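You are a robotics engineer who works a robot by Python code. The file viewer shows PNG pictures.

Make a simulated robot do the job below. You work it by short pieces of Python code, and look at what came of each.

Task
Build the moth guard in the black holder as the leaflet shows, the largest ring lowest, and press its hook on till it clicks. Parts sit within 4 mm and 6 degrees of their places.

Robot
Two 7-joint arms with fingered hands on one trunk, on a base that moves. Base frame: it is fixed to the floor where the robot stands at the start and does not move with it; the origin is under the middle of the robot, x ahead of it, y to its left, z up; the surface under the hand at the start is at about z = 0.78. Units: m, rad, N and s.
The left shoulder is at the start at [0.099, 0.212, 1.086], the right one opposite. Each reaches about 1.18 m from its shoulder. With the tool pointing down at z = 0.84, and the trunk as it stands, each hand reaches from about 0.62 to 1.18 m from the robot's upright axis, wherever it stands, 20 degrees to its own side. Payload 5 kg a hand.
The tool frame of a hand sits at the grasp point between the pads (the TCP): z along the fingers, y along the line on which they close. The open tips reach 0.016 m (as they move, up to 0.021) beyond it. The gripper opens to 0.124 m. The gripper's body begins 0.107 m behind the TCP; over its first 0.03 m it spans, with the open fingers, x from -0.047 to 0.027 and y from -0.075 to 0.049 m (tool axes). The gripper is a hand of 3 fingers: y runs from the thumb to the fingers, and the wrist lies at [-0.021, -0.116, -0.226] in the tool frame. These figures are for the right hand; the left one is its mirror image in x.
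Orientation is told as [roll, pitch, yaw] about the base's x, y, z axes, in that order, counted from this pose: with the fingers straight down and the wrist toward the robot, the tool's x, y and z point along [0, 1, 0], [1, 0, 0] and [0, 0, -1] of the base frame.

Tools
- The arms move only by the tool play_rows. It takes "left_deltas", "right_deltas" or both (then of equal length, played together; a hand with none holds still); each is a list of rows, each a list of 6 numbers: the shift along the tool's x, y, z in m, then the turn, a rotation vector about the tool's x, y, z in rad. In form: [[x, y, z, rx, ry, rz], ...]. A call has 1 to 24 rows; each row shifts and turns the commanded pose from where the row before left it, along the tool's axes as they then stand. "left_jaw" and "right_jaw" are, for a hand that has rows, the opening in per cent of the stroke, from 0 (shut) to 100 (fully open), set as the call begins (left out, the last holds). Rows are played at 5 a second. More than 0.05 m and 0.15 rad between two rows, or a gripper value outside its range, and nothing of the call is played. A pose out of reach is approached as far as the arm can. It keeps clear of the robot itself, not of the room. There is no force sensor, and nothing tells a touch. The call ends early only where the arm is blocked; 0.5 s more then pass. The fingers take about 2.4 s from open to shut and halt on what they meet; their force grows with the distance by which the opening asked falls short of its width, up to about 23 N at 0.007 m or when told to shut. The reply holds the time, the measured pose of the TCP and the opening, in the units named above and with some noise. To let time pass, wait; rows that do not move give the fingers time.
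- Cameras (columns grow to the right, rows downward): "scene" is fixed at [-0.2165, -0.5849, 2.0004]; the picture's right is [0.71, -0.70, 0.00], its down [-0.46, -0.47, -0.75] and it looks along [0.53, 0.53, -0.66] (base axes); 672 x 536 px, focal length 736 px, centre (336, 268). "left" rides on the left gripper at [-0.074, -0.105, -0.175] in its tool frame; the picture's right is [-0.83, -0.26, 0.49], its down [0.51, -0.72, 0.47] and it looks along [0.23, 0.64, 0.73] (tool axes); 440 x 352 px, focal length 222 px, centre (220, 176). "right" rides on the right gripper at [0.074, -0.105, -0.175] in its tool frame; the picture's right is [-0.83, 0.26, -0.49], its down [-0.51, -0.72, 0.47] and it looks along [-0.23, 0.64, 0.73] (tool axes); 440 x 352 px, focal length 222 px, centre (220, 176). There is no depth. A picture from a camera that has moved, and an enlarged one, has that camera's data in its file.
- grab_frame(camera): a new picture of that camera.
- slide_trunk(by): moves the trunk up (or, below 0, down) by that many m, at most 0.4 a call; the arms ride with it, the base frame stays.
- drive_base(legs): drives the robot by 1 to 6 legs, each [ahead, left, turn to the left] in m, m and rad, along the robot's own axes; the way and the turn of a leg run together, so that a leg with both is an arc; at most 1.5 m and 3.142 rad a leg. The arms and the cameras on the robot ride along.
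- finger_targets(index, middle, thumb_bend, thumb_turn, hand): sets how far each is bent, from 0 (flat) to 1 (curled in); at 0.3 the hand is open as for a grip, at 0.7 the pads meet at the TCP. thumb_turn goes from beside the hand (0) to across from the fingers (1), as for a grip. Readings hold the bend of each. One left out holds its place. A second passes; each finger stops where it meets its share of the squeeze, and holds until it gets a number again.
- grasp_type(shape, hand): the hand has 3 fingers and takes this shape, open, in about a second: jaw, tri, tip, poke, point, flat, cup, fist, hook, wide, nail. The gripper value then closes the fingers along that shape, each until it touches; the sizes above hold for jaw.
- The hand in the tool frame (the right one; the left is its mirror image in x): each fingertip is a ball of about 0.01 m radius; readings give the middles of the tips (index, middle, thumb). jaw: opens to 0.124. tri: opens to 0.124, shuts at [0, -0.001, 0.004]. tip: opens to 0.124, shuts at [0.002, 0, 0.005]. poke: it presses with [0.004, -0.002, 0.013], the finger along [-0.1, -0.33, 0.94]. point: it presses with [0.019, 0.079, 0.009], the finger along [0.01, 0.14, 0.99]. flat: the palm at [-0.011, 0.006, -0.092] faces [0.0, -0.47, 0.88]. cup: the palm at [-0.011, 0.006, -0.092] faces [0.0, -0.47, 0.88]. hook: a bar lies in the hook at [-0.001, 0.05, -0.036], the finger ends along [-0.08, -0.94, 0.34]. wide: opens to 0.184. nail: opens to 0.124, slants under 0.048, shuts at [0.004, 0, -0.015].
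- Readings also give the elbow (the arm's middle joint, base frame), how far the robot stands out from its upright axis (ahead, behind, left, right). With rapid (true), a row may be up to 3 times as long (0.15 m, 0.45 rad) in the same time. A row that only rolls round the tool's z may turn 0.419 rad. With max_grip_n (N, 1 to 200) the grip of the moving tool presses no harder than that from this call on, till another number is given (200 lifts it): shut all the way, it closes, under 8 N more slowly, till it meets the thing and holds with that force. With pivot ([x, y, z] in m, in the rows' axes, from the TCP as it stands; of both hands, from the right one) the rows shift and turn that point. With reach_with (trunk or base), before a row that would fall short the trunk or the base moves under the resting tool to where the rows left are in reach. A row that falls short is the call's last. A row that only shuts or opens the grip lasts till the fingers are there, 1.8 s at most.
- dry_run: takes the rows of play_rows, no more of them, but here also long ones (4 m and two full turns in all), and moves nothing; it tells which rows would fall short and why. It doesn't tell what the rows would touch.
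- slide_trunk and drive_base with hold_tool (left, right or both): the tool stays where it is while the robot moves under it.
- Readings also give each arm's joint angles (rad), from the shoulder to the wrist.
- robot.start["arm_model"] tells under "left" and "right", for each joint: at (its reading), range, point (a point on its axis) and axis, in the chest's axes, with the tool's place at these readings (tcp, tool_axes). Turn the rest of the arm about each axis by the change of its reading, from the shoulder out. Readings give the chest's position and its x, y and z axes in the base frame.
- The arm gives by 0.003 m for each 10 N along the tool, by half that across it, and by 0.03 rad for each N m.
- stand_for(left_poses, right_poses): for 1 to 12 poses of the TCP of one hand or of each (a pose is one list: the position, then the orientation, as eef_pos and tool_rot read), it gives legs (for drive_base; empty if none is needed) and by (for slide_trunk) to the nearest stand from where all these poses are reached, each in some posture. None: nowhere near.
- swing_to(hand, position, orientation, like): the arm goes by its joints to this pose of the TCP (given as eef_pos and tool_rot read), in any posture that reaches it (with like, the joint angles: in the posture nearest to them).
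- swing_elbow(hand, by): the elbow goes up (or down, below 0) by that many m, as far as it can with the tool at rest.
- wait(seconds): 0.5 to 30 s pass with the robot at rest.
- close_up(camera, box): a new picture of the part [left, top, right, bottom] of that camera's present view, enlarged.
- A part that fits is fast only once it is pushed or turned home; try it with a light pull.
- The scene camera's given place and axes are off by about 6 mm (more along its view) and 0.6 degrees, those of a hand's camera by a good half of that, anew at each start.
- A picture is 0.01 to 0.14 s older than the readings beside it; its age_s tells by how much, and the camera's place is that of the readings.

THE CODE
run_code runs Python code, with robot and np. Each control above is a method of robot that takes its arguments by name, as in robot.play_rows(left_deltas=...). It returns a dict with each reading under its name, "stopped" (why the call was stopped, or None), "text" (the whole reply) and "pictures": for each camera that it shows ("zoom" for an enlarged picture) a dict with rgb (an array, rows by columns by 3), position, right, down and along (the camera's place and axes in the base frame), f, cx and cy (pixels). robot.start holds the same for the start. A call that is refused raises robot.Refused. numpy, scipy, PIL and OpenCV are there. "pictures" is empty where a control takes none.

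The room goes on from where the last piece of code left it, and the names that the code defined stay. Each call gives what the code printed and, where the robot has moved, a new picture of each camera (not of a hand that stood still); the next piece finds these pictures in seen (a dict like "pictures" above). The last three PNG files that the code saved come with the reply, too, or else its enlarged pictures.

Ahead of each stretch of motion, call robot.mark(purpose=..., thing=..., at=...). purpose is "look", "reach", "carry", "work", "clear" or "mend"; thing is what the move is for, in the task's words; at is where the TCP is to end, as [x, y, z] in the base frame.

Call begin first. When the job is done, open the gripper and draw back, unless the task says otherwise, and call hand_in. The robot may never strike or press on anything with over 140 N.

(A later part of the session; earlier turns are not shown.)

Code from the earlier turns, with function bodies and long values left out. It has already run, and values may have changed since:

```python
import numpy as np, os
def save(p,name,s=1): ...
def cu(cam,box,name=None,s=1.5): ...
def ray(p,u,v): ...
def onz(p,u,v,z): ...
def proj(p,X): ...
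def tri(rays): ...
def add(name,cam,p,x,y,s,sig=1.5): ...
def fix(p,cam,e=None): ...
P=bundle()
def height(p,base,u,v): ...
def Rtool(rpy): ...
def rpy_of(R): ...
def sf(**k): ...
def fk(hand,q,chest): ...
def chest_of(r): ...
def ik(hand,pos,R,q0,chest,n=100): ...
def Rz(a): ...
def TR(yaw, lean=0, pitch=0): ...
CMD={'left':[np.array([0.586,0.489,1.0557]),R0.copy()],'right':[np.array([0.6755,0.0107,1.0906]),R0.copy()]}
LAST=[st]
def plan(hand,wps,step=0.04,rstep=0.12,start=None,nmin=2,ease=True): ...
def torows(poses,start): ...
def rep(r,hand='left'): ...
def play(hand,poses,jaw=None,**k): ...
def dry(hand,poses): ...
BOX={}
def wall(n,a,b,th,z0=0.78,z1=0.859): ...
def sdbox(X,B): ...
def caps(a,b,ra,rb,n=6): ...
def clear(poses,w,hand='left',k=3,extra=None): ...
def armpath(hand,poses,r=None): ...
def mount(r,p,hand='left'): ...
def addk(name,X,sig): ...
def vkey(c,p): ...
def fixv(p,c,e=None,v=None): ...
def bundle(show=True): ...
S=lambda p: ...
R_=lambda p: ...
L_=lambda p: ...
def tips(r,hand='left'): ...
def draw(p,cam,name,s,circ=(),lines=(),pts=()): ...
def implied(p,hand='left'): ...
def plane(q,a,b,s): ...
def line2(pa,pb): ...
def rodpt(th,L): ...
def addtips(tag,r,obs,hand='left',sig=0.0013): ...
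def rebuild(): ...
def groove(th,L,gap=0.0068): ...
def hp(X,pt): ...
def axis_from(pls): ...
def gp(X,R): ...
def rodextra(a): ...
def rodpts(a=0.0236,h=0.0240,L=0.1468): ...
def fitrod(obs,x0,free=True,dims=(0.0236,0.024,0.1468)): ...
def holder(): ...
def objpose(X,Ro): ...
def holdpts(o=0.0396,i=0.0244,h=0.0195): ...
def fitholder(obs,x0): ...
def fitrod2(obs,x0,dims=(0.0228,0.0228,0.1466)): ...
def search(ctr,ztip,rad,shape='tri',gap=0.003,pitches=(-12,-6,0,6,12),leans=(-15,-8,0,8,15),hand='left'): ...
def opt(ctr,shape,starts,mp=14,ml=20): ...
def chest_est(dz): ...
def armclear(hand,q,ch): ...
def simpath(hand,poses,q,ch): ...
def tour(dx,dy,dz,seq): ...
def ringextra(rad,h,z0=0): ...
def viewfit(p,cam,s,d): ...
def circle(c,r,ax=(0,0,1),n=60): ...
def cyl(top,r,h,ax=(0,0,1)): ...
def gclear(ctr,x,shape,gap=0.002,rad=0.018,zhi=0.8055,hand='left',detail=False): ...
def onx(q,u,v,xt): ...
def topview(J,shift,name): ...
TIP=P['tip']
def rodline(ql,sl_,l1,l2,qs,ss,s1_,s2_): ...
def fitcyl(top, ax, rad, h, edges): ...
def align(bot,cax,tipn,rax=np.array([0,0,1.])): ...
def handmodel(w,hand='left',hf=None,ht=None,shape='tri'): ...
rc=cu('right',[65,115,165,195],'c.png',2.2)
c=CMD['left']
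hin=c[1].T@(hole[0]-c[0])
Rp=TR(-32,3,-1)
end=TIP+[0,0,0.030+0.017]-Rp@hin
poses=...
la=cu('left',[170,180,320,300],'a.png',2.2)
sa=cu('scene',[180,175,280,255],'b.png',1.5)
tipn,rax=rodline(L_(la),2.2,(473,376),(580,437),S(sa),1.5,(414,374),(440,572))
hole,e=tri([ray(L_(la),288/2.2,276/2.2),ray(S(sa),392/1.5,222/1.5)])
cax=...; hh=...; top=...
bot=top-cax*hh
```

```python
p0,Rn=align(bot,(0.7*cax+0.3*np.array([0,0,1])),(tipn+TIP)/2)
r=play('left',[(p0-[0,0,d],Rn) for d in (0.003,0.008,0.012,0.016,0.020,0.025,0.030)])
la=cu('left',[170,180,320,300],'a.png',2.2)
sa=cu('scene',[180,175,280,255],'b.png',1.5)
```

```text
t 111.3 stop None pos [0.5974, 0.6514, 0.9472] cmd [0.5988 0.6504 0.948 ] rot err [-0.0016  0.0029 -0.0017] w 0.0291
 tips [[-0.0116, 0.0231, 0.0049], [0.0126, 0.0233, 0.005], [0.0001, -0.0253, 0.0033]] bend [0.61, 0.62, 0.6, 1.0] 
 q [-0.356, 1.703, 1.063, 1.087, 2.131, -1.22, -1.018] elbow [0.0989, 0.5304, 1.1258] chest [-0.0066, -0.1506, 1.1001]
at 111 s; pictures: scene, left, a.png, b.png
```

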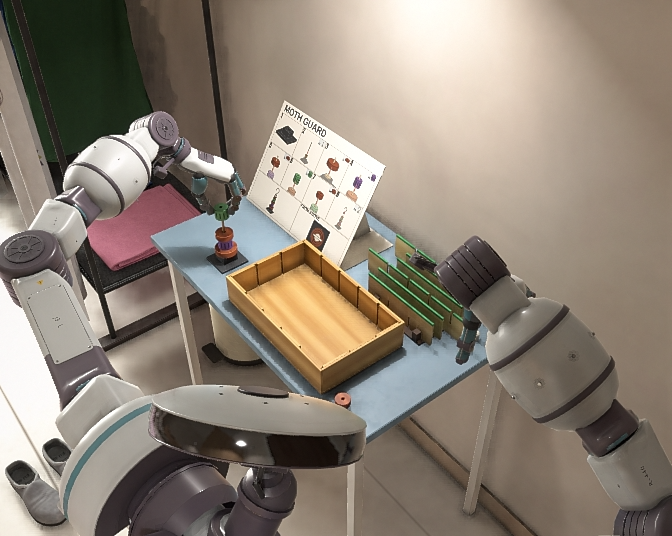

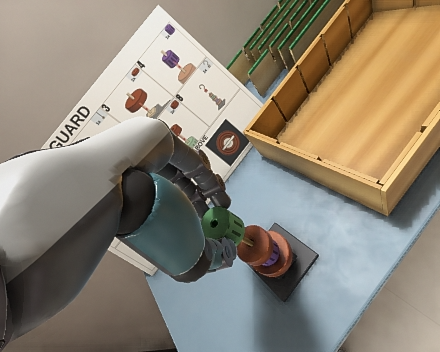

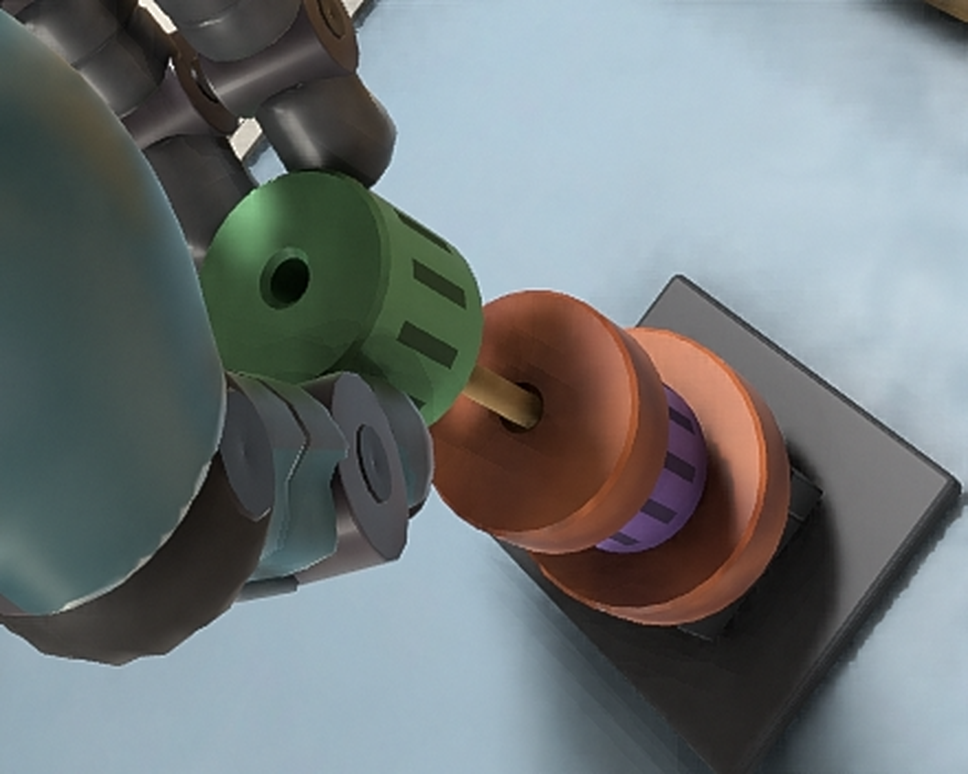

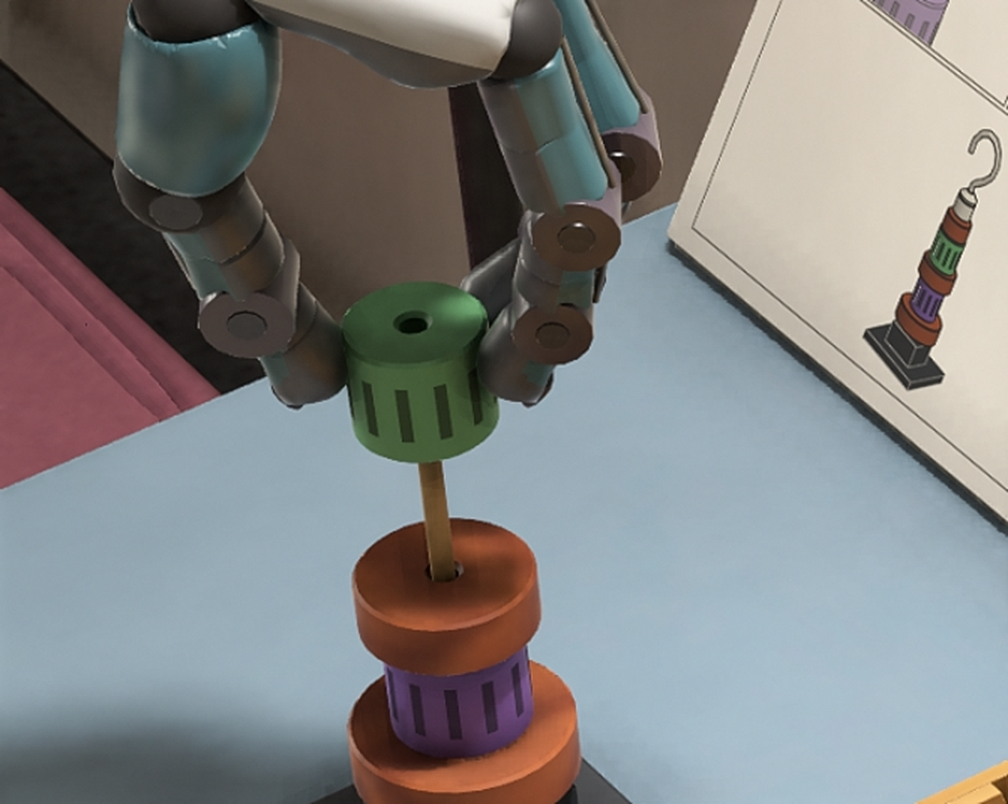

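```python
import inspect
print(CMD['left'])
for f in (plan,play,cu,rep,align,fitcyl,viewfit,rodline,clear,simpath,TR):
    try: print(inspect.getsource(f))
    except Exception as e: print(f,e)
print(LAST[-1].keys())
print(P)
print(BOX)
```

```text
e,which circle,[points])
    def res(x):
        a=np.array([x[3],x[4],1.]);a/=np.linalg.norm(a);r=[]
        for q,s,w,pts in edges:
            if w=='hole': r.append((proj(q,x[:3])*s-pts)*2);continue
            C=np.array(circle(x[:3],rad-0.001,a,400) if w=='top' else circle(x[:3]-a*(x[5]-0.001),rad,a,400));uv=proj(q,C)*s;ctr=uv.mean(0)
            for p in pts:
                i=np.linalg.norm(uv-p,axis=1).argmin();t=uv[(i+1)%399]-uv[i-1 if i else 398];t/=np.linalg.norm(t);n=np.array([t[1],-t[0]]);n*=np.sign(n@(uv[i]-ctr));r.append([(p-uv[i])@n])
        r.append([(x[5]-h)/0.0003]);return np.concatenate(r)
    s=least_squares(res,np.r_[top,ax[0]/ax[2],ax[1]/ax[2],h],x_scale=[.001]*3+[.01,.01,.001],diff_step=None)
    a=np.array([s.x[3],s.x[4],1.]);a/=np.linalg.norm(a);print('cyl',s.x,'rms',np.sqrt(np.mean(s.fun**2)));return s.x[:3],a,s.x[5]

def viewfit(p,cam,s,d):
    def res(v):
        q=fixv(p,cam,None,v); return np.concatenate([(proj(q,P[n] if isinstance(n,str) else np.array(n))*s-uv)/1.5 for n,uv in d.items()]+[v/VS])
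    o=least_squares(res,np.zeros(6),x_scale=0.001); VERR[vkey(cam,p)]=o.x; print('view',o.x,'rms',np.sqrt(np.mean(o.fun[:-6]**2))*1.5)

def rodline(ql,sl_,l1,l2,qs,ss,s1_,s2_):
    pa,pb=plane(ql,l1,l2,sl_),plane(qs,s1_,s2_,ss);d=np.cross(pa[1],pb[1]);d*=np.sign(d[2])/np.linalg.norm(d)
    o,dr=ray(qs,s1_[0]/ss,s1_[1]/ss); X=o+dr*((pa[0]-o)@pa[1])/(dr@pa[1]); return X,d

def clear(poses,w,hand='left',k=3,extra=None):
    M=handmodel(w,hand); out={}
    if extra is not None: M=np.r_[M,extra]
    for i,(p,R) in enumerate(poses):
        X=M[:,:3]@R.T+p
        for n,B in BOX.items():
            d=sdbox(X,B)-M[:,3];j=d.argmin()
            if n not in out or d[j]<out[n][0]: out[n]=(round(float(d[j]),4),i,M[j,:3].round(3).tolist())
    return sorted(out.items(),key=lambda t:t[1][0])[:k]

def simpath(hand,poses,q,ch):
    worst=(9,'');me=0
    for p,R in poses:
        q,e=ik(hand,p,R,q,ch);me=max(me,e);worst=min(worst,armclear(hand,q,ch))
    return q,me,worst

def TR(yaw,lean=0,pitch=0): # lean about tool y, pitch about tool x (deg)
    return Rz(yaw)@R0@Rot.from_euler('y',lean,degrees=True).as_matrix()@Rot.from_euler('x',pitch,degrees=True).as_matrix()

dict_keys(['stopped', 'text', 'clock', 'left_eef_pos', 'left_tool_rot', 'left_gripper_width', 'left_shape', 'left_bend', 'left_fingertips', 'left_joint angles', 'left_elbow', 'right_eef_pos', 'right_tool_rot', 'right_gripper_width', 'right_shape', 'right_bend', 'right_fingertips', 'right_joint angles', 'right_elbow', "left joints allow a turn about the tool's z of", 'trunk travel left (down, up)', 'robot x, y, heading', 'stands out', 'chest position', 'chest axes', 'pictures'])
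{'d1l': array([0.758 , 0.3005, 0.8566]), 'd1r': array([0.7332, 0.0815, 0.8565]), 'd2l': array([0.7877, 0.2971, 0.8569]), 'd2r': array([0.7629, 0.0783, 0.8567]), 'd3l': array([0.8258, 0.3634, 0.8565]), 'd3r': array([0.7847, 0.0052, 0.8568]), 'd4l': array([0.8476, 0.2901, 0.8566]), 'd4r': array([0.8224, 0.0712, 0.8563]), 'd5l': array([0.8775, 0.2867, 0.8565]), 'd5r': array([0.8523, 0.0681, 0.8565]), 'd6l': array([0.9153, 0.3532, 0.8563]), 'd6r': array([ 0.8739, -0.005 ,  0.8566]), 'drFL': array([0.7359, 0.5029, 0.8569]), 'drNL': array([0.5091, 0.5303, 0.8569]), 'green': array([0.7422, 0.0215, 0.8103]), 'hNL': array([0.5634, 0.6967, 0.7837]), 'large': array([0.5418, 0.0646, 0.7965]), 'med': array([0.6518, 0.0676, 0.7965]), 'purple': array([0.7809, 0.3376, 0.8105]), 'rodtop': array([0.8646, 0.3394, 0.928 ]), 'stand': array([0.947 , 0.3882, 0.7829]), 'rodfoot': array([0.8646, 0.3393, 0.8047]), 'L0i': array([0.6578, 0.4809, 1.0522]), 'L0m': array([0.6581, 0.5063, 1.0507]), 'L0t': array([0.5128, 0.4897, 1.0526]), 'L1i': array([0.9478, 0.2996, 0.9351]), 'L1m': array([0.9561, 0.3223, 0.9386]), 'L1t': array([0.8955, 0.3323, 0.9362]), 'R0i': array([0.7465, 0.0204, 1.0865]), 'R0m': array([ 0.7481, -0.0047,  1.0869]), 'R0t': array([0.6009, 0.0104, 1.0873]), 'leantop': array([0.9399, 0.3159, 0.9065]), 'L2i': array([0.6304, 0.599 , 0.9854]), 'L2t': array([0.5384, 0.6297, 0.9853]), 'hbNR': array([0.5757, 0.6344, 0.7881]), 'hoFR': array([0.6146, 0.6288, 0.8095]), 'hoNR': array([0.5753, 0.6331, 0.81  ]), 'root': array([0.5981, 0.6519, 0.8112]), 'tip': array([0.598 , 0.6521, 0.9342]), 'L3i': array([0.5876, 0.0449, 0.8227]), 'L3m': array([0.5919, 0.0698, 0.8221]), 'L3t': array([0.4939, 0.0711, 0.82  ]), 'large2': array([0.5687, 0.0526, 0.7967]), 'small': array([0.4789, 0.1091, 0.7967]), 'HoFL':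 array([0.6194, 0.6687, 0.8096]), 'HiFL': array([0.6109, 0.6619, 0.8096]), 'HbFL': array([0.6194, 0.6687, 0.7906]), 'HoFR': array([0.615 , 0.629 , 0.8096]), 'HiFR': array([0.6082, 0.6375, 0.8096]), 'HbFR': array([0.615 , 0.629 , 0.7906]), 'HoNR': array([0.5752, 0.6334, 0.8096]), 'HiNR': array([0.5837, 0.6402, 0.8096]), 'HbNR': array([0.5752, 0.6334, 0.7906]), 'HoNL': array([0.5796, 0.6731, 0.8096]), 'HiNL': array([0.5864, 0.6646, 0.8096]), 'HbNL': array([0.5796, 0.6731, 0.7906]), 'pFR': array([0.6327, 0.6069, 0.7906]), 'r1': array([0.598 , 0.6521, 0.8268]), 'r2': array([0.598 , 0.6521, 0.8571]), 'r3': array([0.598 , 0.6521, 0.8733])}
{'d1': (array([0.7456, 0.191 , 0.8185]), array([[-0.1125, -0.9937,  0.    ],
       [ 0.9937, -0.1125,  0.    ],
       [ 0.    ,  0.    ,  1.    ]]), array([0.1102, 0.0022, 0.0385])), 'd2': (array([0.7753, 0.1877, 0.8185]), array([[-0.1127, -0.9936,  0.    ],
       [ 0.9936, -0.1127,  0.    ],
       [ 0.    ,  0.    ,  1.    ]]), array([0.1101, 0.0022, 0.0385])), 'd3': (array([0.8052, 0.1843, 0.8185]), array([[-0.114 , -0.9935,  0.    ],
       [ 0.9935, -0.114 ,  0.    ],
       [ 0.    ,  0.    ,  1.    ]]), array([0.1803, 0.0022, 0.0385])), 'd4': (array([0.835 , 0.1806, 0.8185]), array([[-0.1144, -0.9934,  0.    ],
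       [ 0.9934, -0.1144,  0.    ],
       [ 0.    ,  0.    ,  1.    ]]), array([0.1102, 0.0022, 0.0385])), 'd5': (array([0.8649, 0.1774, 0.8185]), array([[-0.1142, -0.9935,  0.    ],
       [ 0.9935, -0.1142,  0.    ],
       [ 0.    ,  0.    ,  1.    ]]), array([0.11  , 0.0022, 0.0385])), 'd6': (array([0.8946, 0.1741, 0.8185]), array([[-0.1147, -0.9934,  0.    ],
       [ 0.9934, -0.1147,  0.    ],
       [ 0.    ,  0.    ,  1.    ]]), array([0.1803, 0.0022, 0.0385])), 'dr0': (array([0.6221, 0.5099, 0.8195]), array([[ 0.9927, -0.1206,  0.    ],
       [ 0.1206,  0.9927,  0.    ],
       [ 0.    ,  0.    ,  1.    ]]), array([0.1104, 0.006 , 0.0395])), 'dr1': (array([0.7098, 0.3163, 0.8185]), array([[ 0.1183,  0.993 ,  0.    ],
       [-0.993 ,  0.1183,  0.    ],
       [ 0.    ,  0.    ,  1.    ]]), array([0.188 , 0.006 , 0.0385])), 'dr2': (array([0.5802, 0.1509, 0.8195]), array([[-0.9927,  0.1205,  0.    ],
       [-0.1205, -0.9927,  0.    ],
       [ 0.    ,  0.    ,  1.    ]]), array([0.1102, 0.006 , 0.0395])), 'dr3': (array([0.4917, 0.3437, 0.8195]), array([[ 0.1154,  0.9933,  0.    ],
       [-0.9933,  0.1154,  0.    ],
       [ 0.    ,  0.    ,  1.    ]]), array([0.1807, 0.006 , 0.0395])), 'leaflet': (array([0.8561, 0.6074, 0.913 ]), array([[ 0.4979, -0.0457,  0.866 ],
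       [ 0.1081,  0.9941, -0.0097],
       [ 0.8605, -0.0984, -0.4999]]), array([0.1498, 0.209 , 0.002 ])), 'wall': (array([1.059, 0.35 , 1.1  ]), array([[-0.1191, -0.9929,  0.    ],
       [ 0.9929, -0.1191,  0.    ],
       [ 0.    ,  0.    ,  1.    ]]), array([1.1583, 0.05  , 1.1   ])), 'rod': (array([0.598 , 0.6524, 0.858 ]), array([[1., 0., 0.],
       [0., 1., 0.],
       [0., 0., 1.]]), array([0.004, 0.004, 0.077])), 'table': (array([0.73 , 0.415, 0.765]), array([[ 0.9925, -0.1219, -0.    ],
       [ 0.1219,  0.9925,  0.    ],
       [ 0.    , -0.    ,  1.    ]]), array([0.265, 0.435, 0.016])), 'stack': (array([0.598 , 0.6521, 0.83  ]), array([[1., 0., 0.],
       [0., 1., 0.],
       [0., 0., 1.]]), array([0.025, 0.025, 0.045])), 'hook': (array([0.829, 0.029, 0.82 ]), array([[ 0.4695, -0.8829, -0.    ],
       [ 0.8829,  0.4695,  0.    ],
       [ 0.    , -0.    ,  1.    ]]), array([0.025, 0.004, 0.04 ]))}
at 111 s; pictures: none, as the robot has not moved
```

```python
p0,Rn=CMD['left']; p0=p0.copy()
pe=p0+np.array([-0.0005,0.0007,-0.0455])
robot.mark(purpose='carry',thing='green cage',at=pe.tolist())
r=play('left',plan('left',[(pe,Rn)],step=0.012))
la=cu('left',[150,170,340,320],'la',2.2); sa=cu('scene',[180,175,280,285],'sa',1.5)
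```

```text
t 112.9 stop None pos [0.5962, 0.6531, 0.9006] cmd [0.5983 0.6511 0.9025] rot err [-0.0016  0.0029 -0.0017] w 0.0291
 tips [[-0.0131, 0.0229, 0.0055], [0.0126, 0.0233, 0.005], [0.0001, -0.0253, 0.0033]] bend [0.61, 0.62, 0.6, 1.0] 
 q [-0.407, 1.691, 1.023, 1.101, 2.18, -1.145, -1.061] elbow [0.0965, 0.5334, 1.1163] chest [-0.0067, -0.1505, 1.1001]
Traceback (most recent call last):
  File "code89", line 5, in <module>
    la=cu('left',[150,170,340,320],'la',2.2); sa=cu('scene',[180,175,280,285],'sa',1.5)
  File "code2", line 4, in cu
    if name: save(z,name,s)
             ~~~~^^^^^^^^^^
  File "code1", line 9, in save
    im.save(name)
    ~~~~~~~^^^^^^
ValueError: unknown file extension:
at 113 s; pictures: scene, left, 250_zoom.png
```

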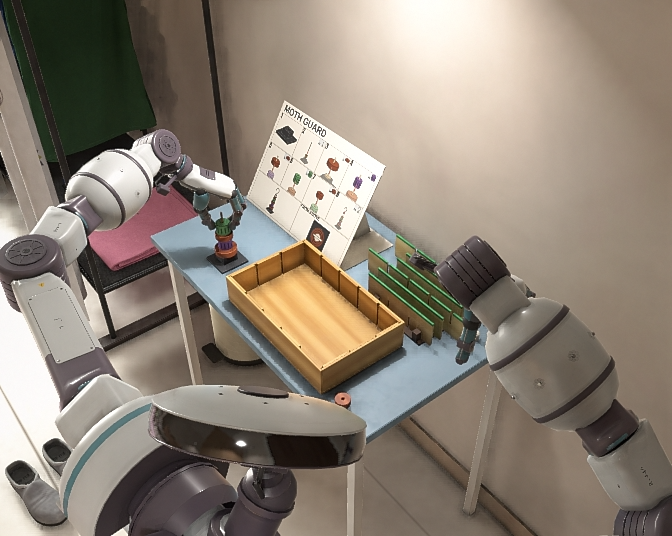

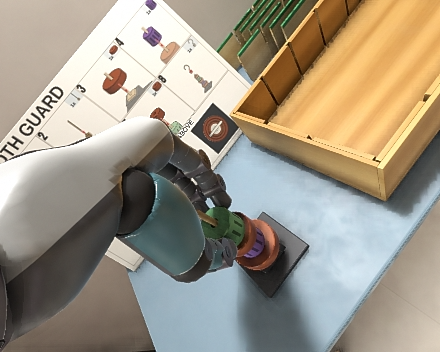

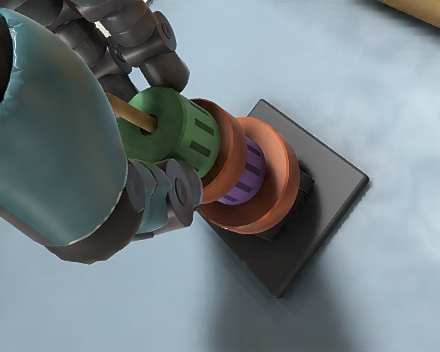

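```python
la=cu('left',[170,180,320,300],'la.png',2.2); sa=cu('scene',[180,190,280,270],'sa.png',1.5)
```

```text
at 113 s; pictures: la.png, sa.png
```

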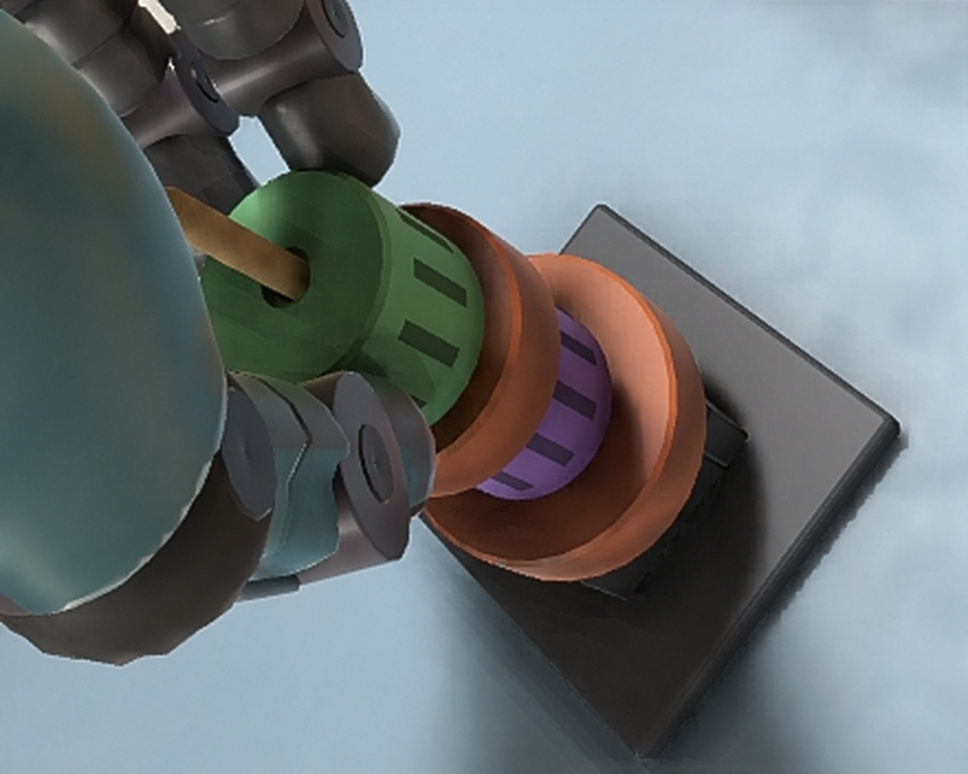

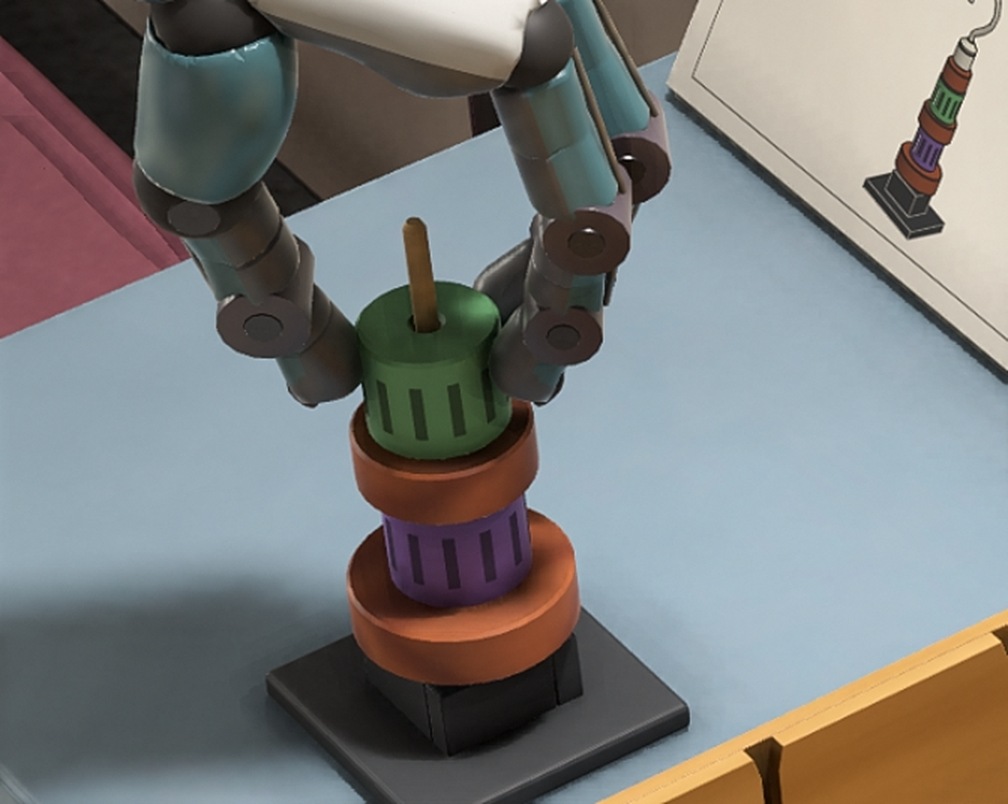

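```python
print(height(S(sa),TIP,427/1.5,322/1.5), height(S(sa),TIP,413/1.5,220/1.5))
p0,Rn=CMD['left']
BOX['stack']=(np.array([0.598,0.6521,0.845]),np.eye(3),np.array([0.025,0.025,0.059]))
sm=P['small']
for yaw,pitch in((-7,-1),(-7,3),(-15,-1),(0,-1),(-20,-1)):
    Rg=TR(yaw,0,pitch)
    wps=[(p0+[0,0,0.06],Rn),(np.array([0.585,0.58,0.985]),TR(-28)),(np.array([0.50,0.20,0.93]),Rg),(np.r_[sm[:2]+[0.002,0.004],0.875],Rg),(np.r_[sm[:2],0.826],Rg)]
    poses=plan('left',wps,step=0.045)
    full=poses+[(np.r_[sm[:2],z],Rg) for z in (0.815,0.805,0.7967)]
    q,me,w=simpath('left',full,LAST[-1]['left_joint angles'],chest_of(LAST[-1]))
    print(yaw,pitch,len(poses),q.round(3),me,w,clear(full[5:],0.052))
print(robot.start['arm_model']['left'])
sb=cu('scene',[300,360,400,440],'sb.png',1.5)
```

```text
(np.float64(0.904464751037037), [0.0, 0.0]) (np.float64(0.9356495076797174), [0.0001, 0.0001])
-7 -1 19 [-0.507  1.819  0.895  2.478  0.785 -1.045  1.265] 0.0023910459213784888 (0.137, 'dr3') [('table', (0.0016, 16, [0.0, -0.036, 0.003])), ('dr2', (0.0211, 16, [0.014, 0.051, -0.062])), ('dr3', (0.0381, 16, [0.022, 0.015, -0.107]))]
-7 3 19 [-0.494  1.848  0.906  2.446  0.896 -1.059  1.219] 0.0001255630128343072 (0.136, 'dr3') [('table', (-0.0002, 16, [-0.012, 0.036, 0.005])), ('dr2', (0.021, 16, [0.014, 0.048, -0.068])), ('dr3', (0.0404, 16, [0.022, 0.015, -0.107]))]
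-15 -1 19 [-0.495  1.785  0.891  2.455  0.851 -0.945  1.073] 0.00017376568349351012 (0.133, 'dr3') [('table', (0.0016, 16, [0.0, -0.036, 0.003])), ('dr2', (0.0265, 16, [0.022, 0.033, -0.097])), ('dr3', (0.0354, 10, [0.0, -0.036, 0.003]))]
0 -1 19 [-0.519  1.859  0.905  2.483  0.763 -1.132  1.413] 0.00761973832934866 (0.139, 'dr3') [('table', (0.0016, 16, [0.0, -0.036, 0.003])), ('dr2', (0.0152, 16, [0.014, 0.051, -0.062])), ('dr3', (0.0363, 16, [0.022, 0.015, -0.107]))]
-20 -1 19 [-0.489  1.768  0.888  2.437  0.907 -0.887  0.944] 0.00018704220740227927 (0.13, 'dr3') [('table', (0.0016, 16, [0.0, -0.036, 0.003])), ('dr2', (0.0286, 16, [0.022, 0.033, -0.097])), ('dr3', (0.0335, 10, [0.0, -0.036, 0.003]))]
{'at': [0.86935, 1.42524, 0.33947, 2.11482, 1.41895, -1.579, 0.49061], 'range': [[-1.15192, 2.96706], [-0.40143, 2.56563], [-2.56563, 2.56563], [0.03491, 2.51327], [-2.86234, 2.86234], [-2.00713, 2.00713], [-3.00197, 3.00197]], 'point': [[0.02, 0.1279, 0.0], [0.02, 0.2117, 0.0], [0.0359, 0.3537, -0.0134], [0.0858, 0.6868, -0.0113], [0.1309, 0.6516, 0.1228], [0.2054, 0.5102, 0.3771], [0.258, 0.5102, 0.3611]], 'axis': [[0.0, -1.0, 0.0], [0.6453, 0.0, 0.764], [-0.1109, -0.9894, 0.0936], [0.9276, -0.1368, -0.3477], [-0.2479, 0.4708, -0.8467], [-0.1361, -0.8822, -0.4507], [-0.9571, -0.0004, 0.2897]], 'slides': [False, False, False, False, False, False, False], 'tcp': [0.4319, 0.4889, 0.2633], 'tool_axes': [[-0.0005, 1.0, -0.0003], [0.8074, 0.0006, 0.59], [0.59, 0.0001, -0.8074]]}
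at 113 s; pictures: sb.png
```

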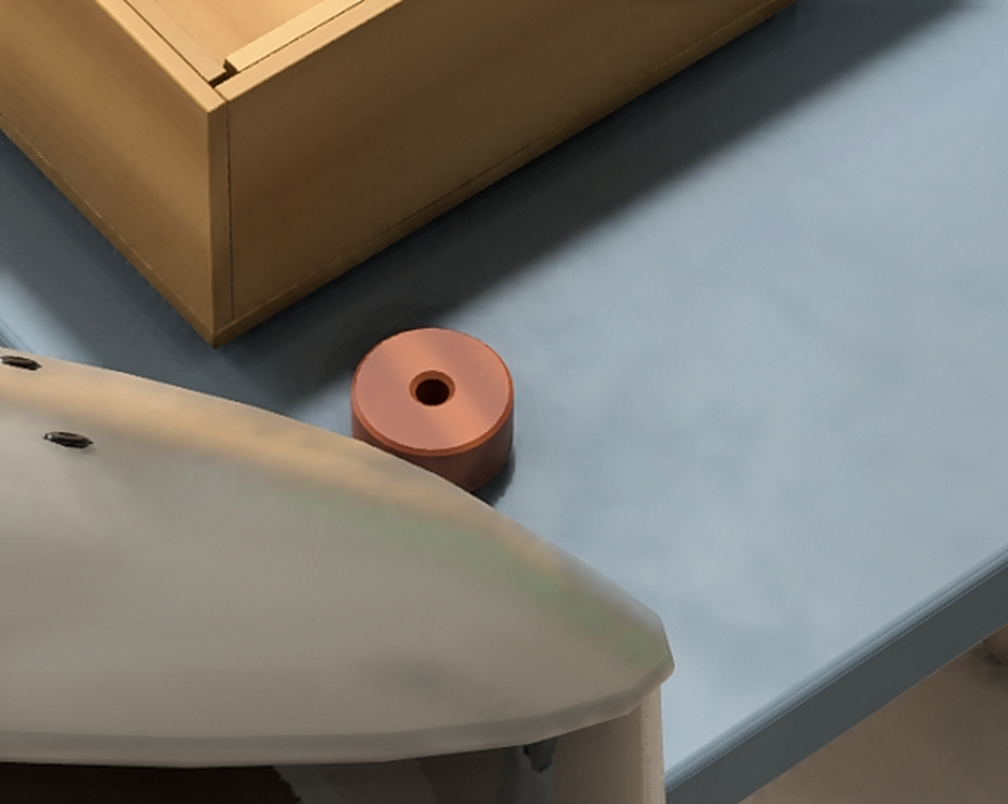

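```python
print(onz(S(sb),432/1.5,388/1.5,0.7967))
p0,Rn=CMD['left']
robot.mark(purpose='clear',thing='green cage',at=(p0+[0,0,0.06]).tolist())
Rg=TR(-20,0,-1)
wps=[(p0+[0,0,0.055],Rn),(np.array([0.585,0.58,0.985]),TR(-28)),(np.array([0.50,0.20,0.93]),Rg),(np.r_[sm[:2]+[0.002,0.004],0.875],Rg),(np.r_[sm[:2],0.826],Rg)]
poses=plan('left',wps,step=0.04)
for p,_ in poses: print(p)
print(clear(poses[3:],0.052))
```

```text
[0.4793 0.1093 0.7967]
[0.5983 0.6511 0.9196]
[0.5983 0.6511 0.9498]
[0.5955 0.636  0.9718]
[0.587  0.5903 0.9844]
[0.5793 0.552  0.9846]
[0.5713 0.5138 0.983 ]
[0.5628 0.4749 0.9801]
[0.554  0.4356 0.9761]
[0.545  0.3963 0.971 ]
[0.5359 0.357  0.9649]
[0.527  0.3182 0.9579]
[0.5182 0.2801 0.95  ]
[0.5097 0.243  0.9414]
[0.5016 0.2072 0.932 ]
[0.4933 0.1686 0.919 ]
[0.4851 0.13   0.8977]
[0.4805 0.1123 0.8706]
[0.4791 0.1095 0.8416]
[0.4789 0.1091 0.826 ]
[('table', (0.0309, 15, [0.0, -0.036, 0.003])), ('dr2', (0.0313, 13, [0.0, -0.036, 0.003])), ('dr3', (0.0334, 12, [0.0, -0.036, 0.003]))]
at 113 s; pictures: none, as the robot has not moved
```

```python
r=play('left',[(p0,Rn)]*2+poses[:2],jaw=43)
robot.mark(purpose='reach',thing='smallest ring',at=[float(sm[0]),float(sm[1]),0.7967])
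r=play('left',poses[2:])
la=cu('left',[150,150,330,294],'la.png',2.2); sa=cu('scene',[180,190,280,270],'sa.png',1.5)
```

```text
t 115.3 stop None pos [0.5962, 0.6514, 0.9488] cmd [0.5983 0.6511 0.9498] rot err [-0.0016  0.0049 -0.0018] w 0.0527
 tips [[-0.0127, 0.036, 0.0046], [0.0132, 0.0372, 0.0052], [0.0001, -0.0366, 0.0033]] bend [0.53, 0.52, 0.54, 1.0] 
 q [-0.335, 1.705, 1.04, 1.086, 2.136, -1.22, -1.019] elbow [0.097, 0.531, 1.126] chest [-0.0068, -0.1506, 1.1001]
t 119.2 stop None pos [0.4792, 0.1093, 0.8262] cmd [0.4789 0.1091 0.826 ] rot err [-0.0055  0.0031 -0.0041] w 0.0527
 tips [[-0.0127, 0.036, 0.0046], [0.0132, 0.0372, 0.0052], [-0.0005, -0.0382, 0.0029]] bend [0.53, 0.52, 0.54, 1.0] 
 q [-0.461, 1.749, 0.951, 2.45, 0.993, -0.934, 0.901] elbow [0.1188, 0.5286, 1.1185] chest [-0.0063, -0.1505, 1.0984]
at 119 s; pictures: scene, left, la.png, sa.png
```

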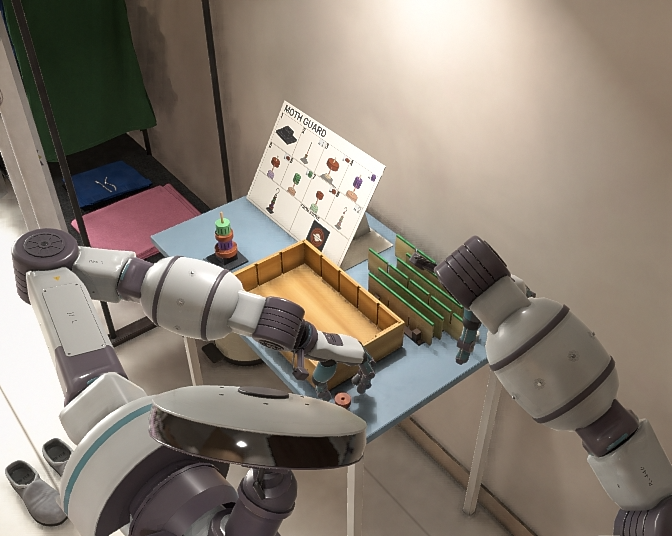

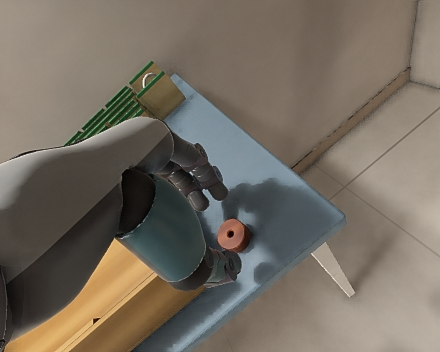

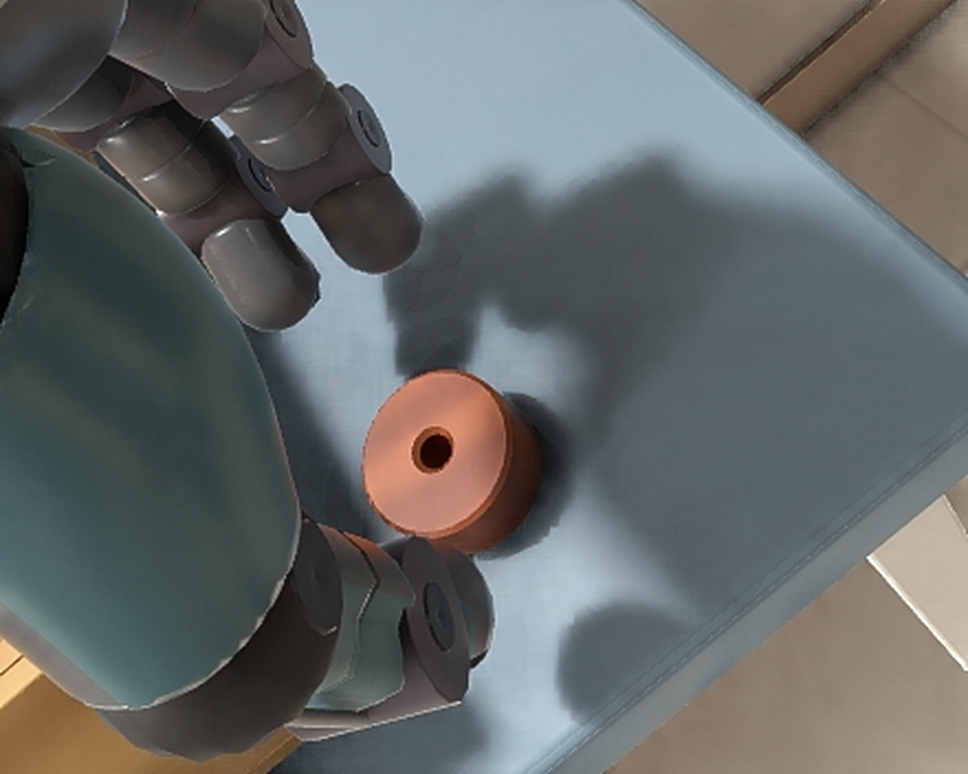

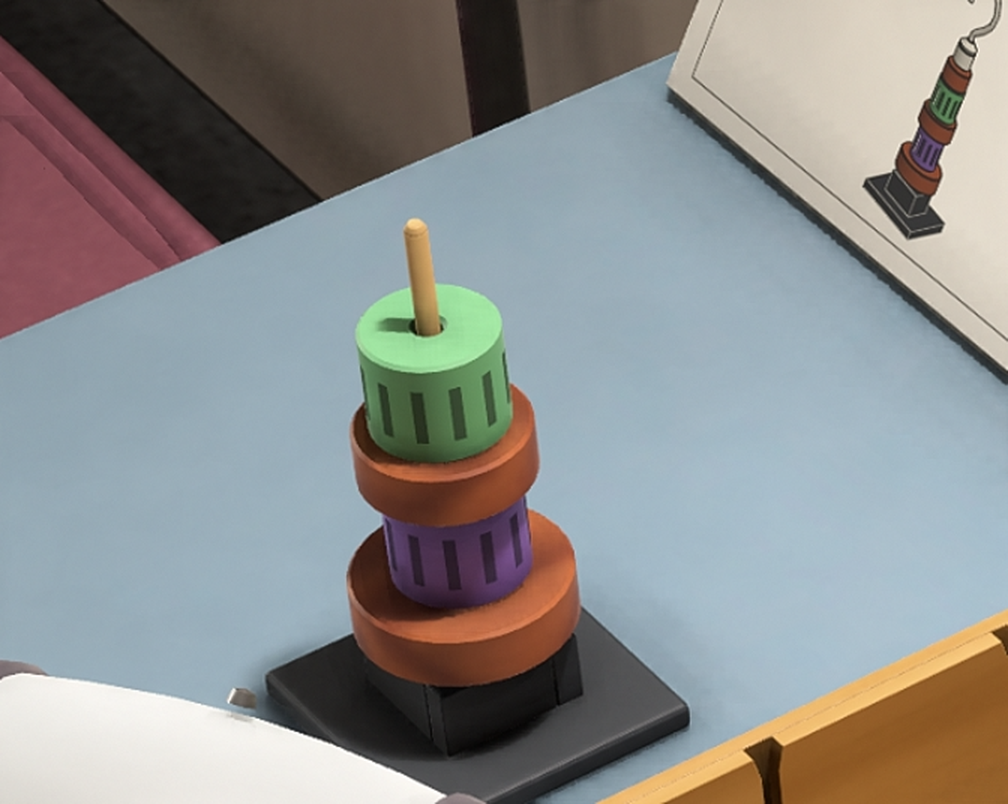

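```python
print(onz(L_(la),433/2.2,450/2.2,0.7967))
print(height(S(sa),TIP,428/1.5,326/1.5), height(S(sa),TIP,416/1.5,222/1.5))
hk1=cu('left',[118,52,188,108],'hk1.png',2.2)
hs1=cu('scene',[420,290,490,346],'hs1.png',1.5)
hr1=robot.grab_frame(camera='right')['pictures']['right']; save(hr1,'hr1.png',2)
```

```text
[0.4795 0.1101 0.7967]
(np.float64(0.9032111086630453), [0.0, 0.0]) (np.float64(0.9349495410845912), [0.0002, 0.0002])
at 119 s; pictures: hk1.png, hs1.png, hr1.png
```

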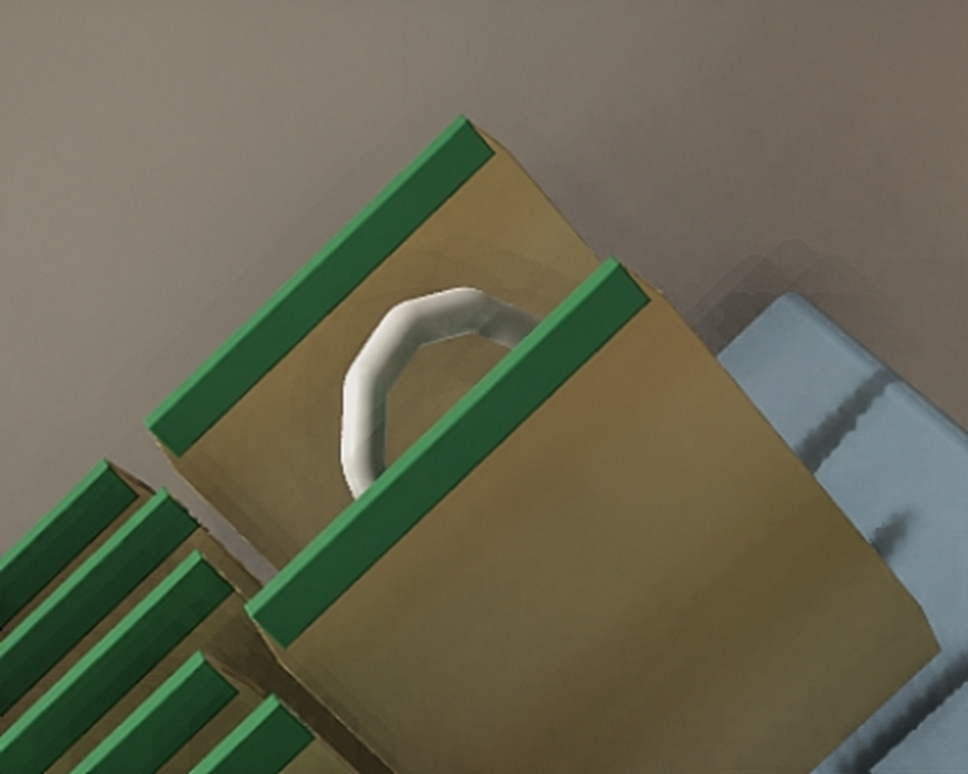

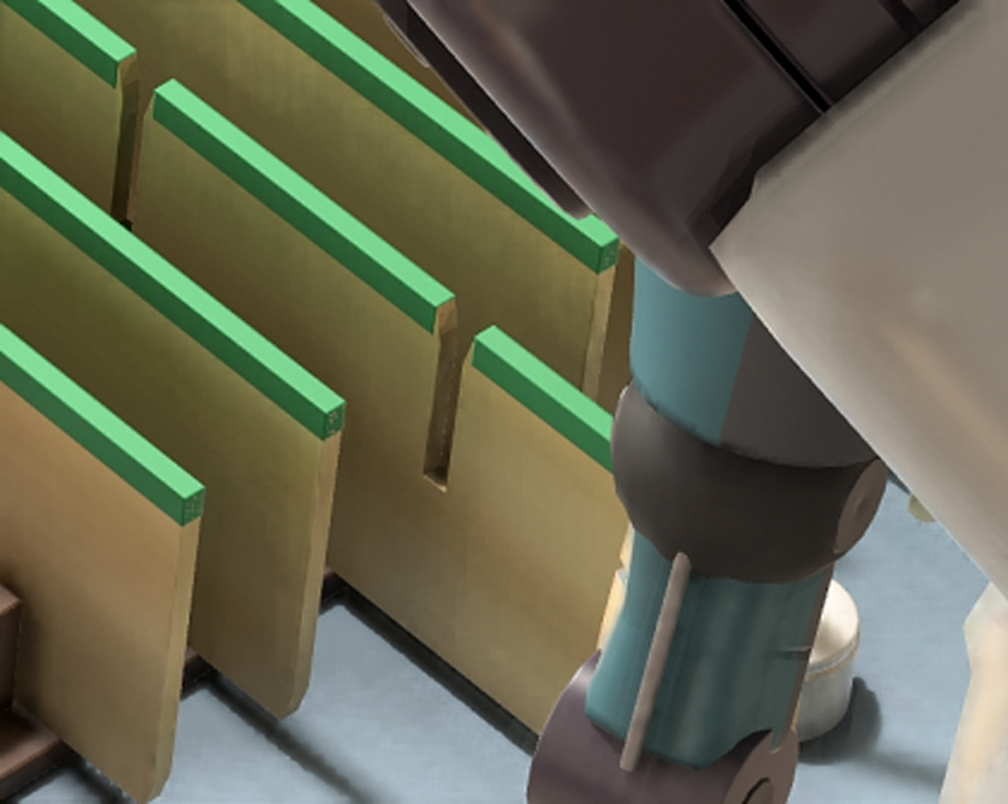

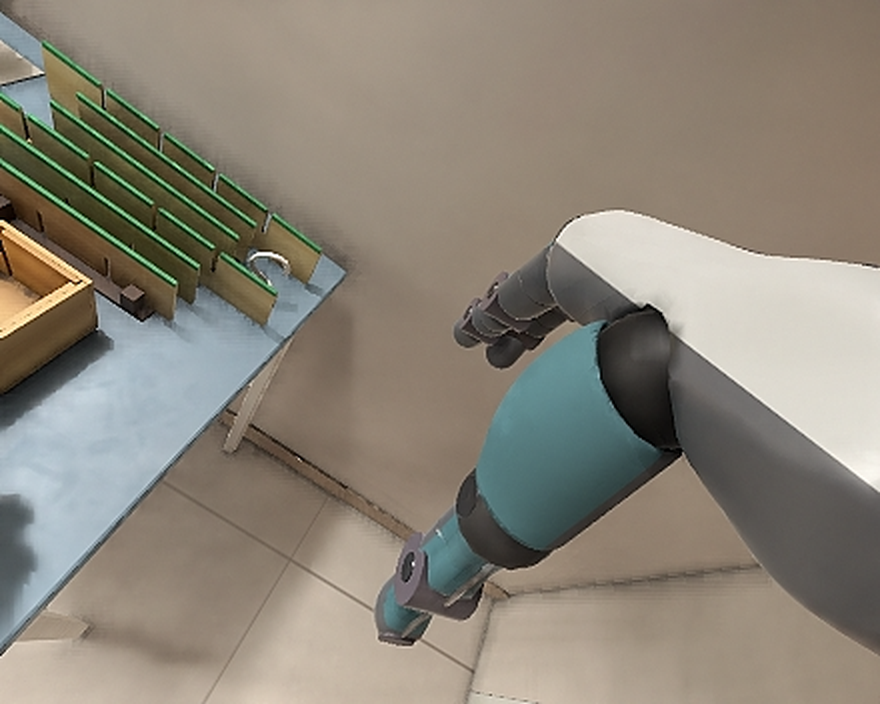

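```python
pg=np.array([0.4792,0.1096,0.7967])
r=play('left',plan('left',[(pg,Rg)],step=0.015))
r=play('left',[(pg,Rg)],jaw=0,max_grip_n=10)
la=cu('left',[150,150,330,294],'la.png',2.2); sb=cu('scene',[300,350,400,430],'sb.png',1.5)
```

```text
t 120.4 stop None pos [0.4783, 0.1087, 0.797] cmd [0.4792 0.1096 0.7967] rot err [-0.0055  0.0011 -0.0041] w 0.0528
 tips [[-0.0127, 0.036, 0.0046], [0.0132, 0.0372, 0.0052], [0.0007, -0.0366, 0.0032]] bend [0.53, 0.52, 0.53, 1.0] 
 q [-0.504, 1.761, 0.913, 2.44, 0.909, -0.895, 0.939] elbow [0.1282, 0.5262, 1.1192] chest [-0.0066, -0.1506, 1.0984]
t 122.3 stop None pos [0.4788, 0.1087, 0.7971] cmd [0.4792 0.1096 0.7967] rot err [-0.0015  0.002  -0.0021] w 0.0235
 tips [[-0.0126, 0.0186, 0.0055], [0.0124, 0.018, 0.0044], [0.0003, -0.026, 0.0038]] bend [0.64, 0.65, 0.6, 1.0] 
 q [-0.503, 1.765, 0.913, 2.436, 0.915, -0.895, 0.937] elbow [0.131, 0.5251, 1.1194] chest [-0.0067, -0.1504, 1.0984]
at 122 s; pictures: scene, left, la.png, sb.png
```

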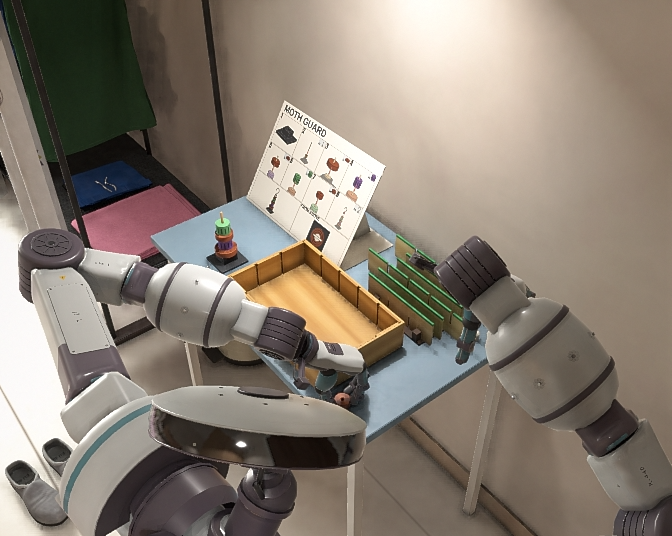

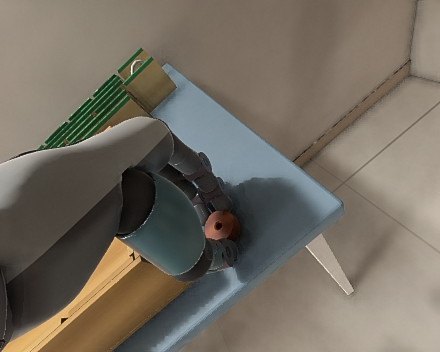

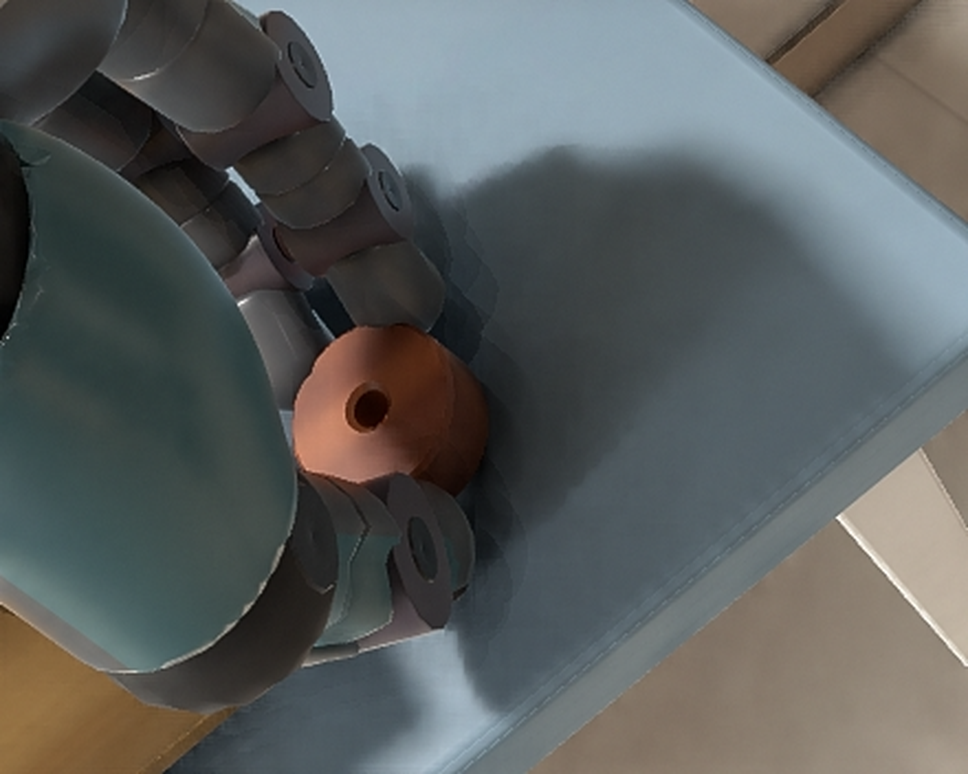

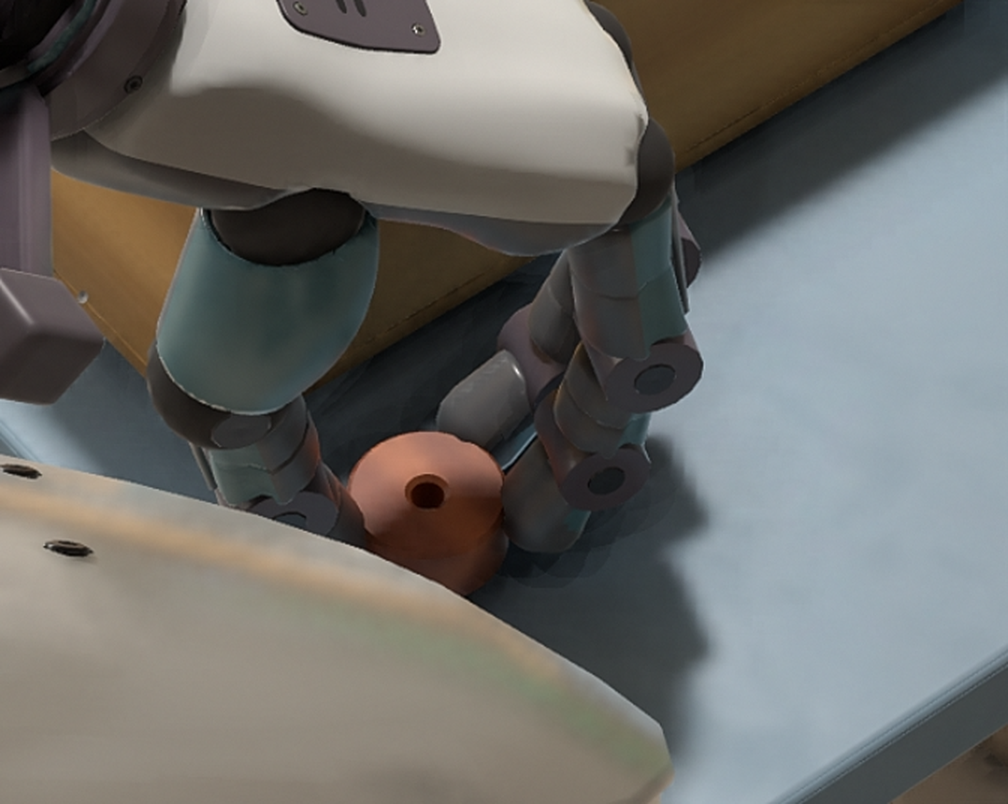

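```python
h=onz(L_(la),367/2.2,407/2.2,0.7967); print(h, onz(S(sb),427/1.5,491/1.5,0.7967))
off=Rg.T@(h-pg); print(off)
Rp=TR(-32,0,-1); ph=np.r_[TIP[:2],0.966]-Rp@off
robot.mark(purpose='carry',thing='smallest ring',at=[float(ph[0]),float(ph[1]),0.9195])
wps=[(pg+[0.001,0,0.06],Rg),(np.array([0.50,0.20,0.93]),TR(-22,0,-1)),(np.array([0.585,0.58,0.978]),TR(-30,0,-1)),(ph,Rp)]
poses=plan('left',wps,step=0.04)
print(len(poses),clear(poses[1:],0.03,extra=ringextra(0.017) if callable(ringextra) else None))
print(simpath('left',poses,LAST[-1]['left_joint angles'],chest_of(LAST[-1])))
```

```text
[0.4799 0.1105 0.7967] [0.4781 0.1095 0.7967]
[0.0011 0.0004 0.    ]
Traceback (most recent call last):
  File "code96", line 7, in <module>
    print(len(poses),clear(poses[1:],0.03,extra=ringextra(0.017) if callable(ringextra) else None))
                                                ~~~~~~~~~^^^^^^^
TypeError: ringextra() missing 1 required positional argument: 'h'
at 122 s; pictures: none, as the robot has not moved
```

```python
c=clear(poses[1:],0.03); print(len(poses),c)
s_=simpath('left',poses,LAST[-1]['left_joint angles'],chest_of(LAST[-1])); print(s_)
if s_[1]<0.003 and c[0][1][0]>0.008:
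    r=play('left',poses)
    la=cu('left',[170,180,320,300],'la.png',2.2); sa=cu('scene',[180,175,280,255],'sa.png',1.5)
```

```text
19 [('rod', (0.0237, 17, [0.0, -0.026, 0.003])), ('dr2', (0.0283, 2, [0.0, -0.026, 0.003])), ('dr3', (0.0299, 2, [0.0, -0.026, 0.003]))]
(array([-0.336 ,  1.7593,  1.0363,  1.    ,  2.181 , -1.3054, -1.0126]), np.float64(0.00016511197509339414), (0.143, 'dr3'))
t 126.7 stop None pos [0.5946, 0.653, 0.9651] cmd [0.5971 0.6513 0.966 ] rot err [-0.0025  0.0031 -0.0065] w 0.0215
 tips [[-0.0126, 0.0186, 0.0055], [0.0124, 0.0183, 0.0052], [0.0003, -0.026, 0.0038]] bend [0.64, 0.65, 0.61, 1.0] 
 q [-0.358, 1.749, 1.068, 1.005, 2.168, -1.306, -1.007] elbow [0.1171, 0.5258, 1.1379] chest [-0.0061, -0.1497, 1.099]
at 127 s; pictures: scene, left, la.png, sa.png
```

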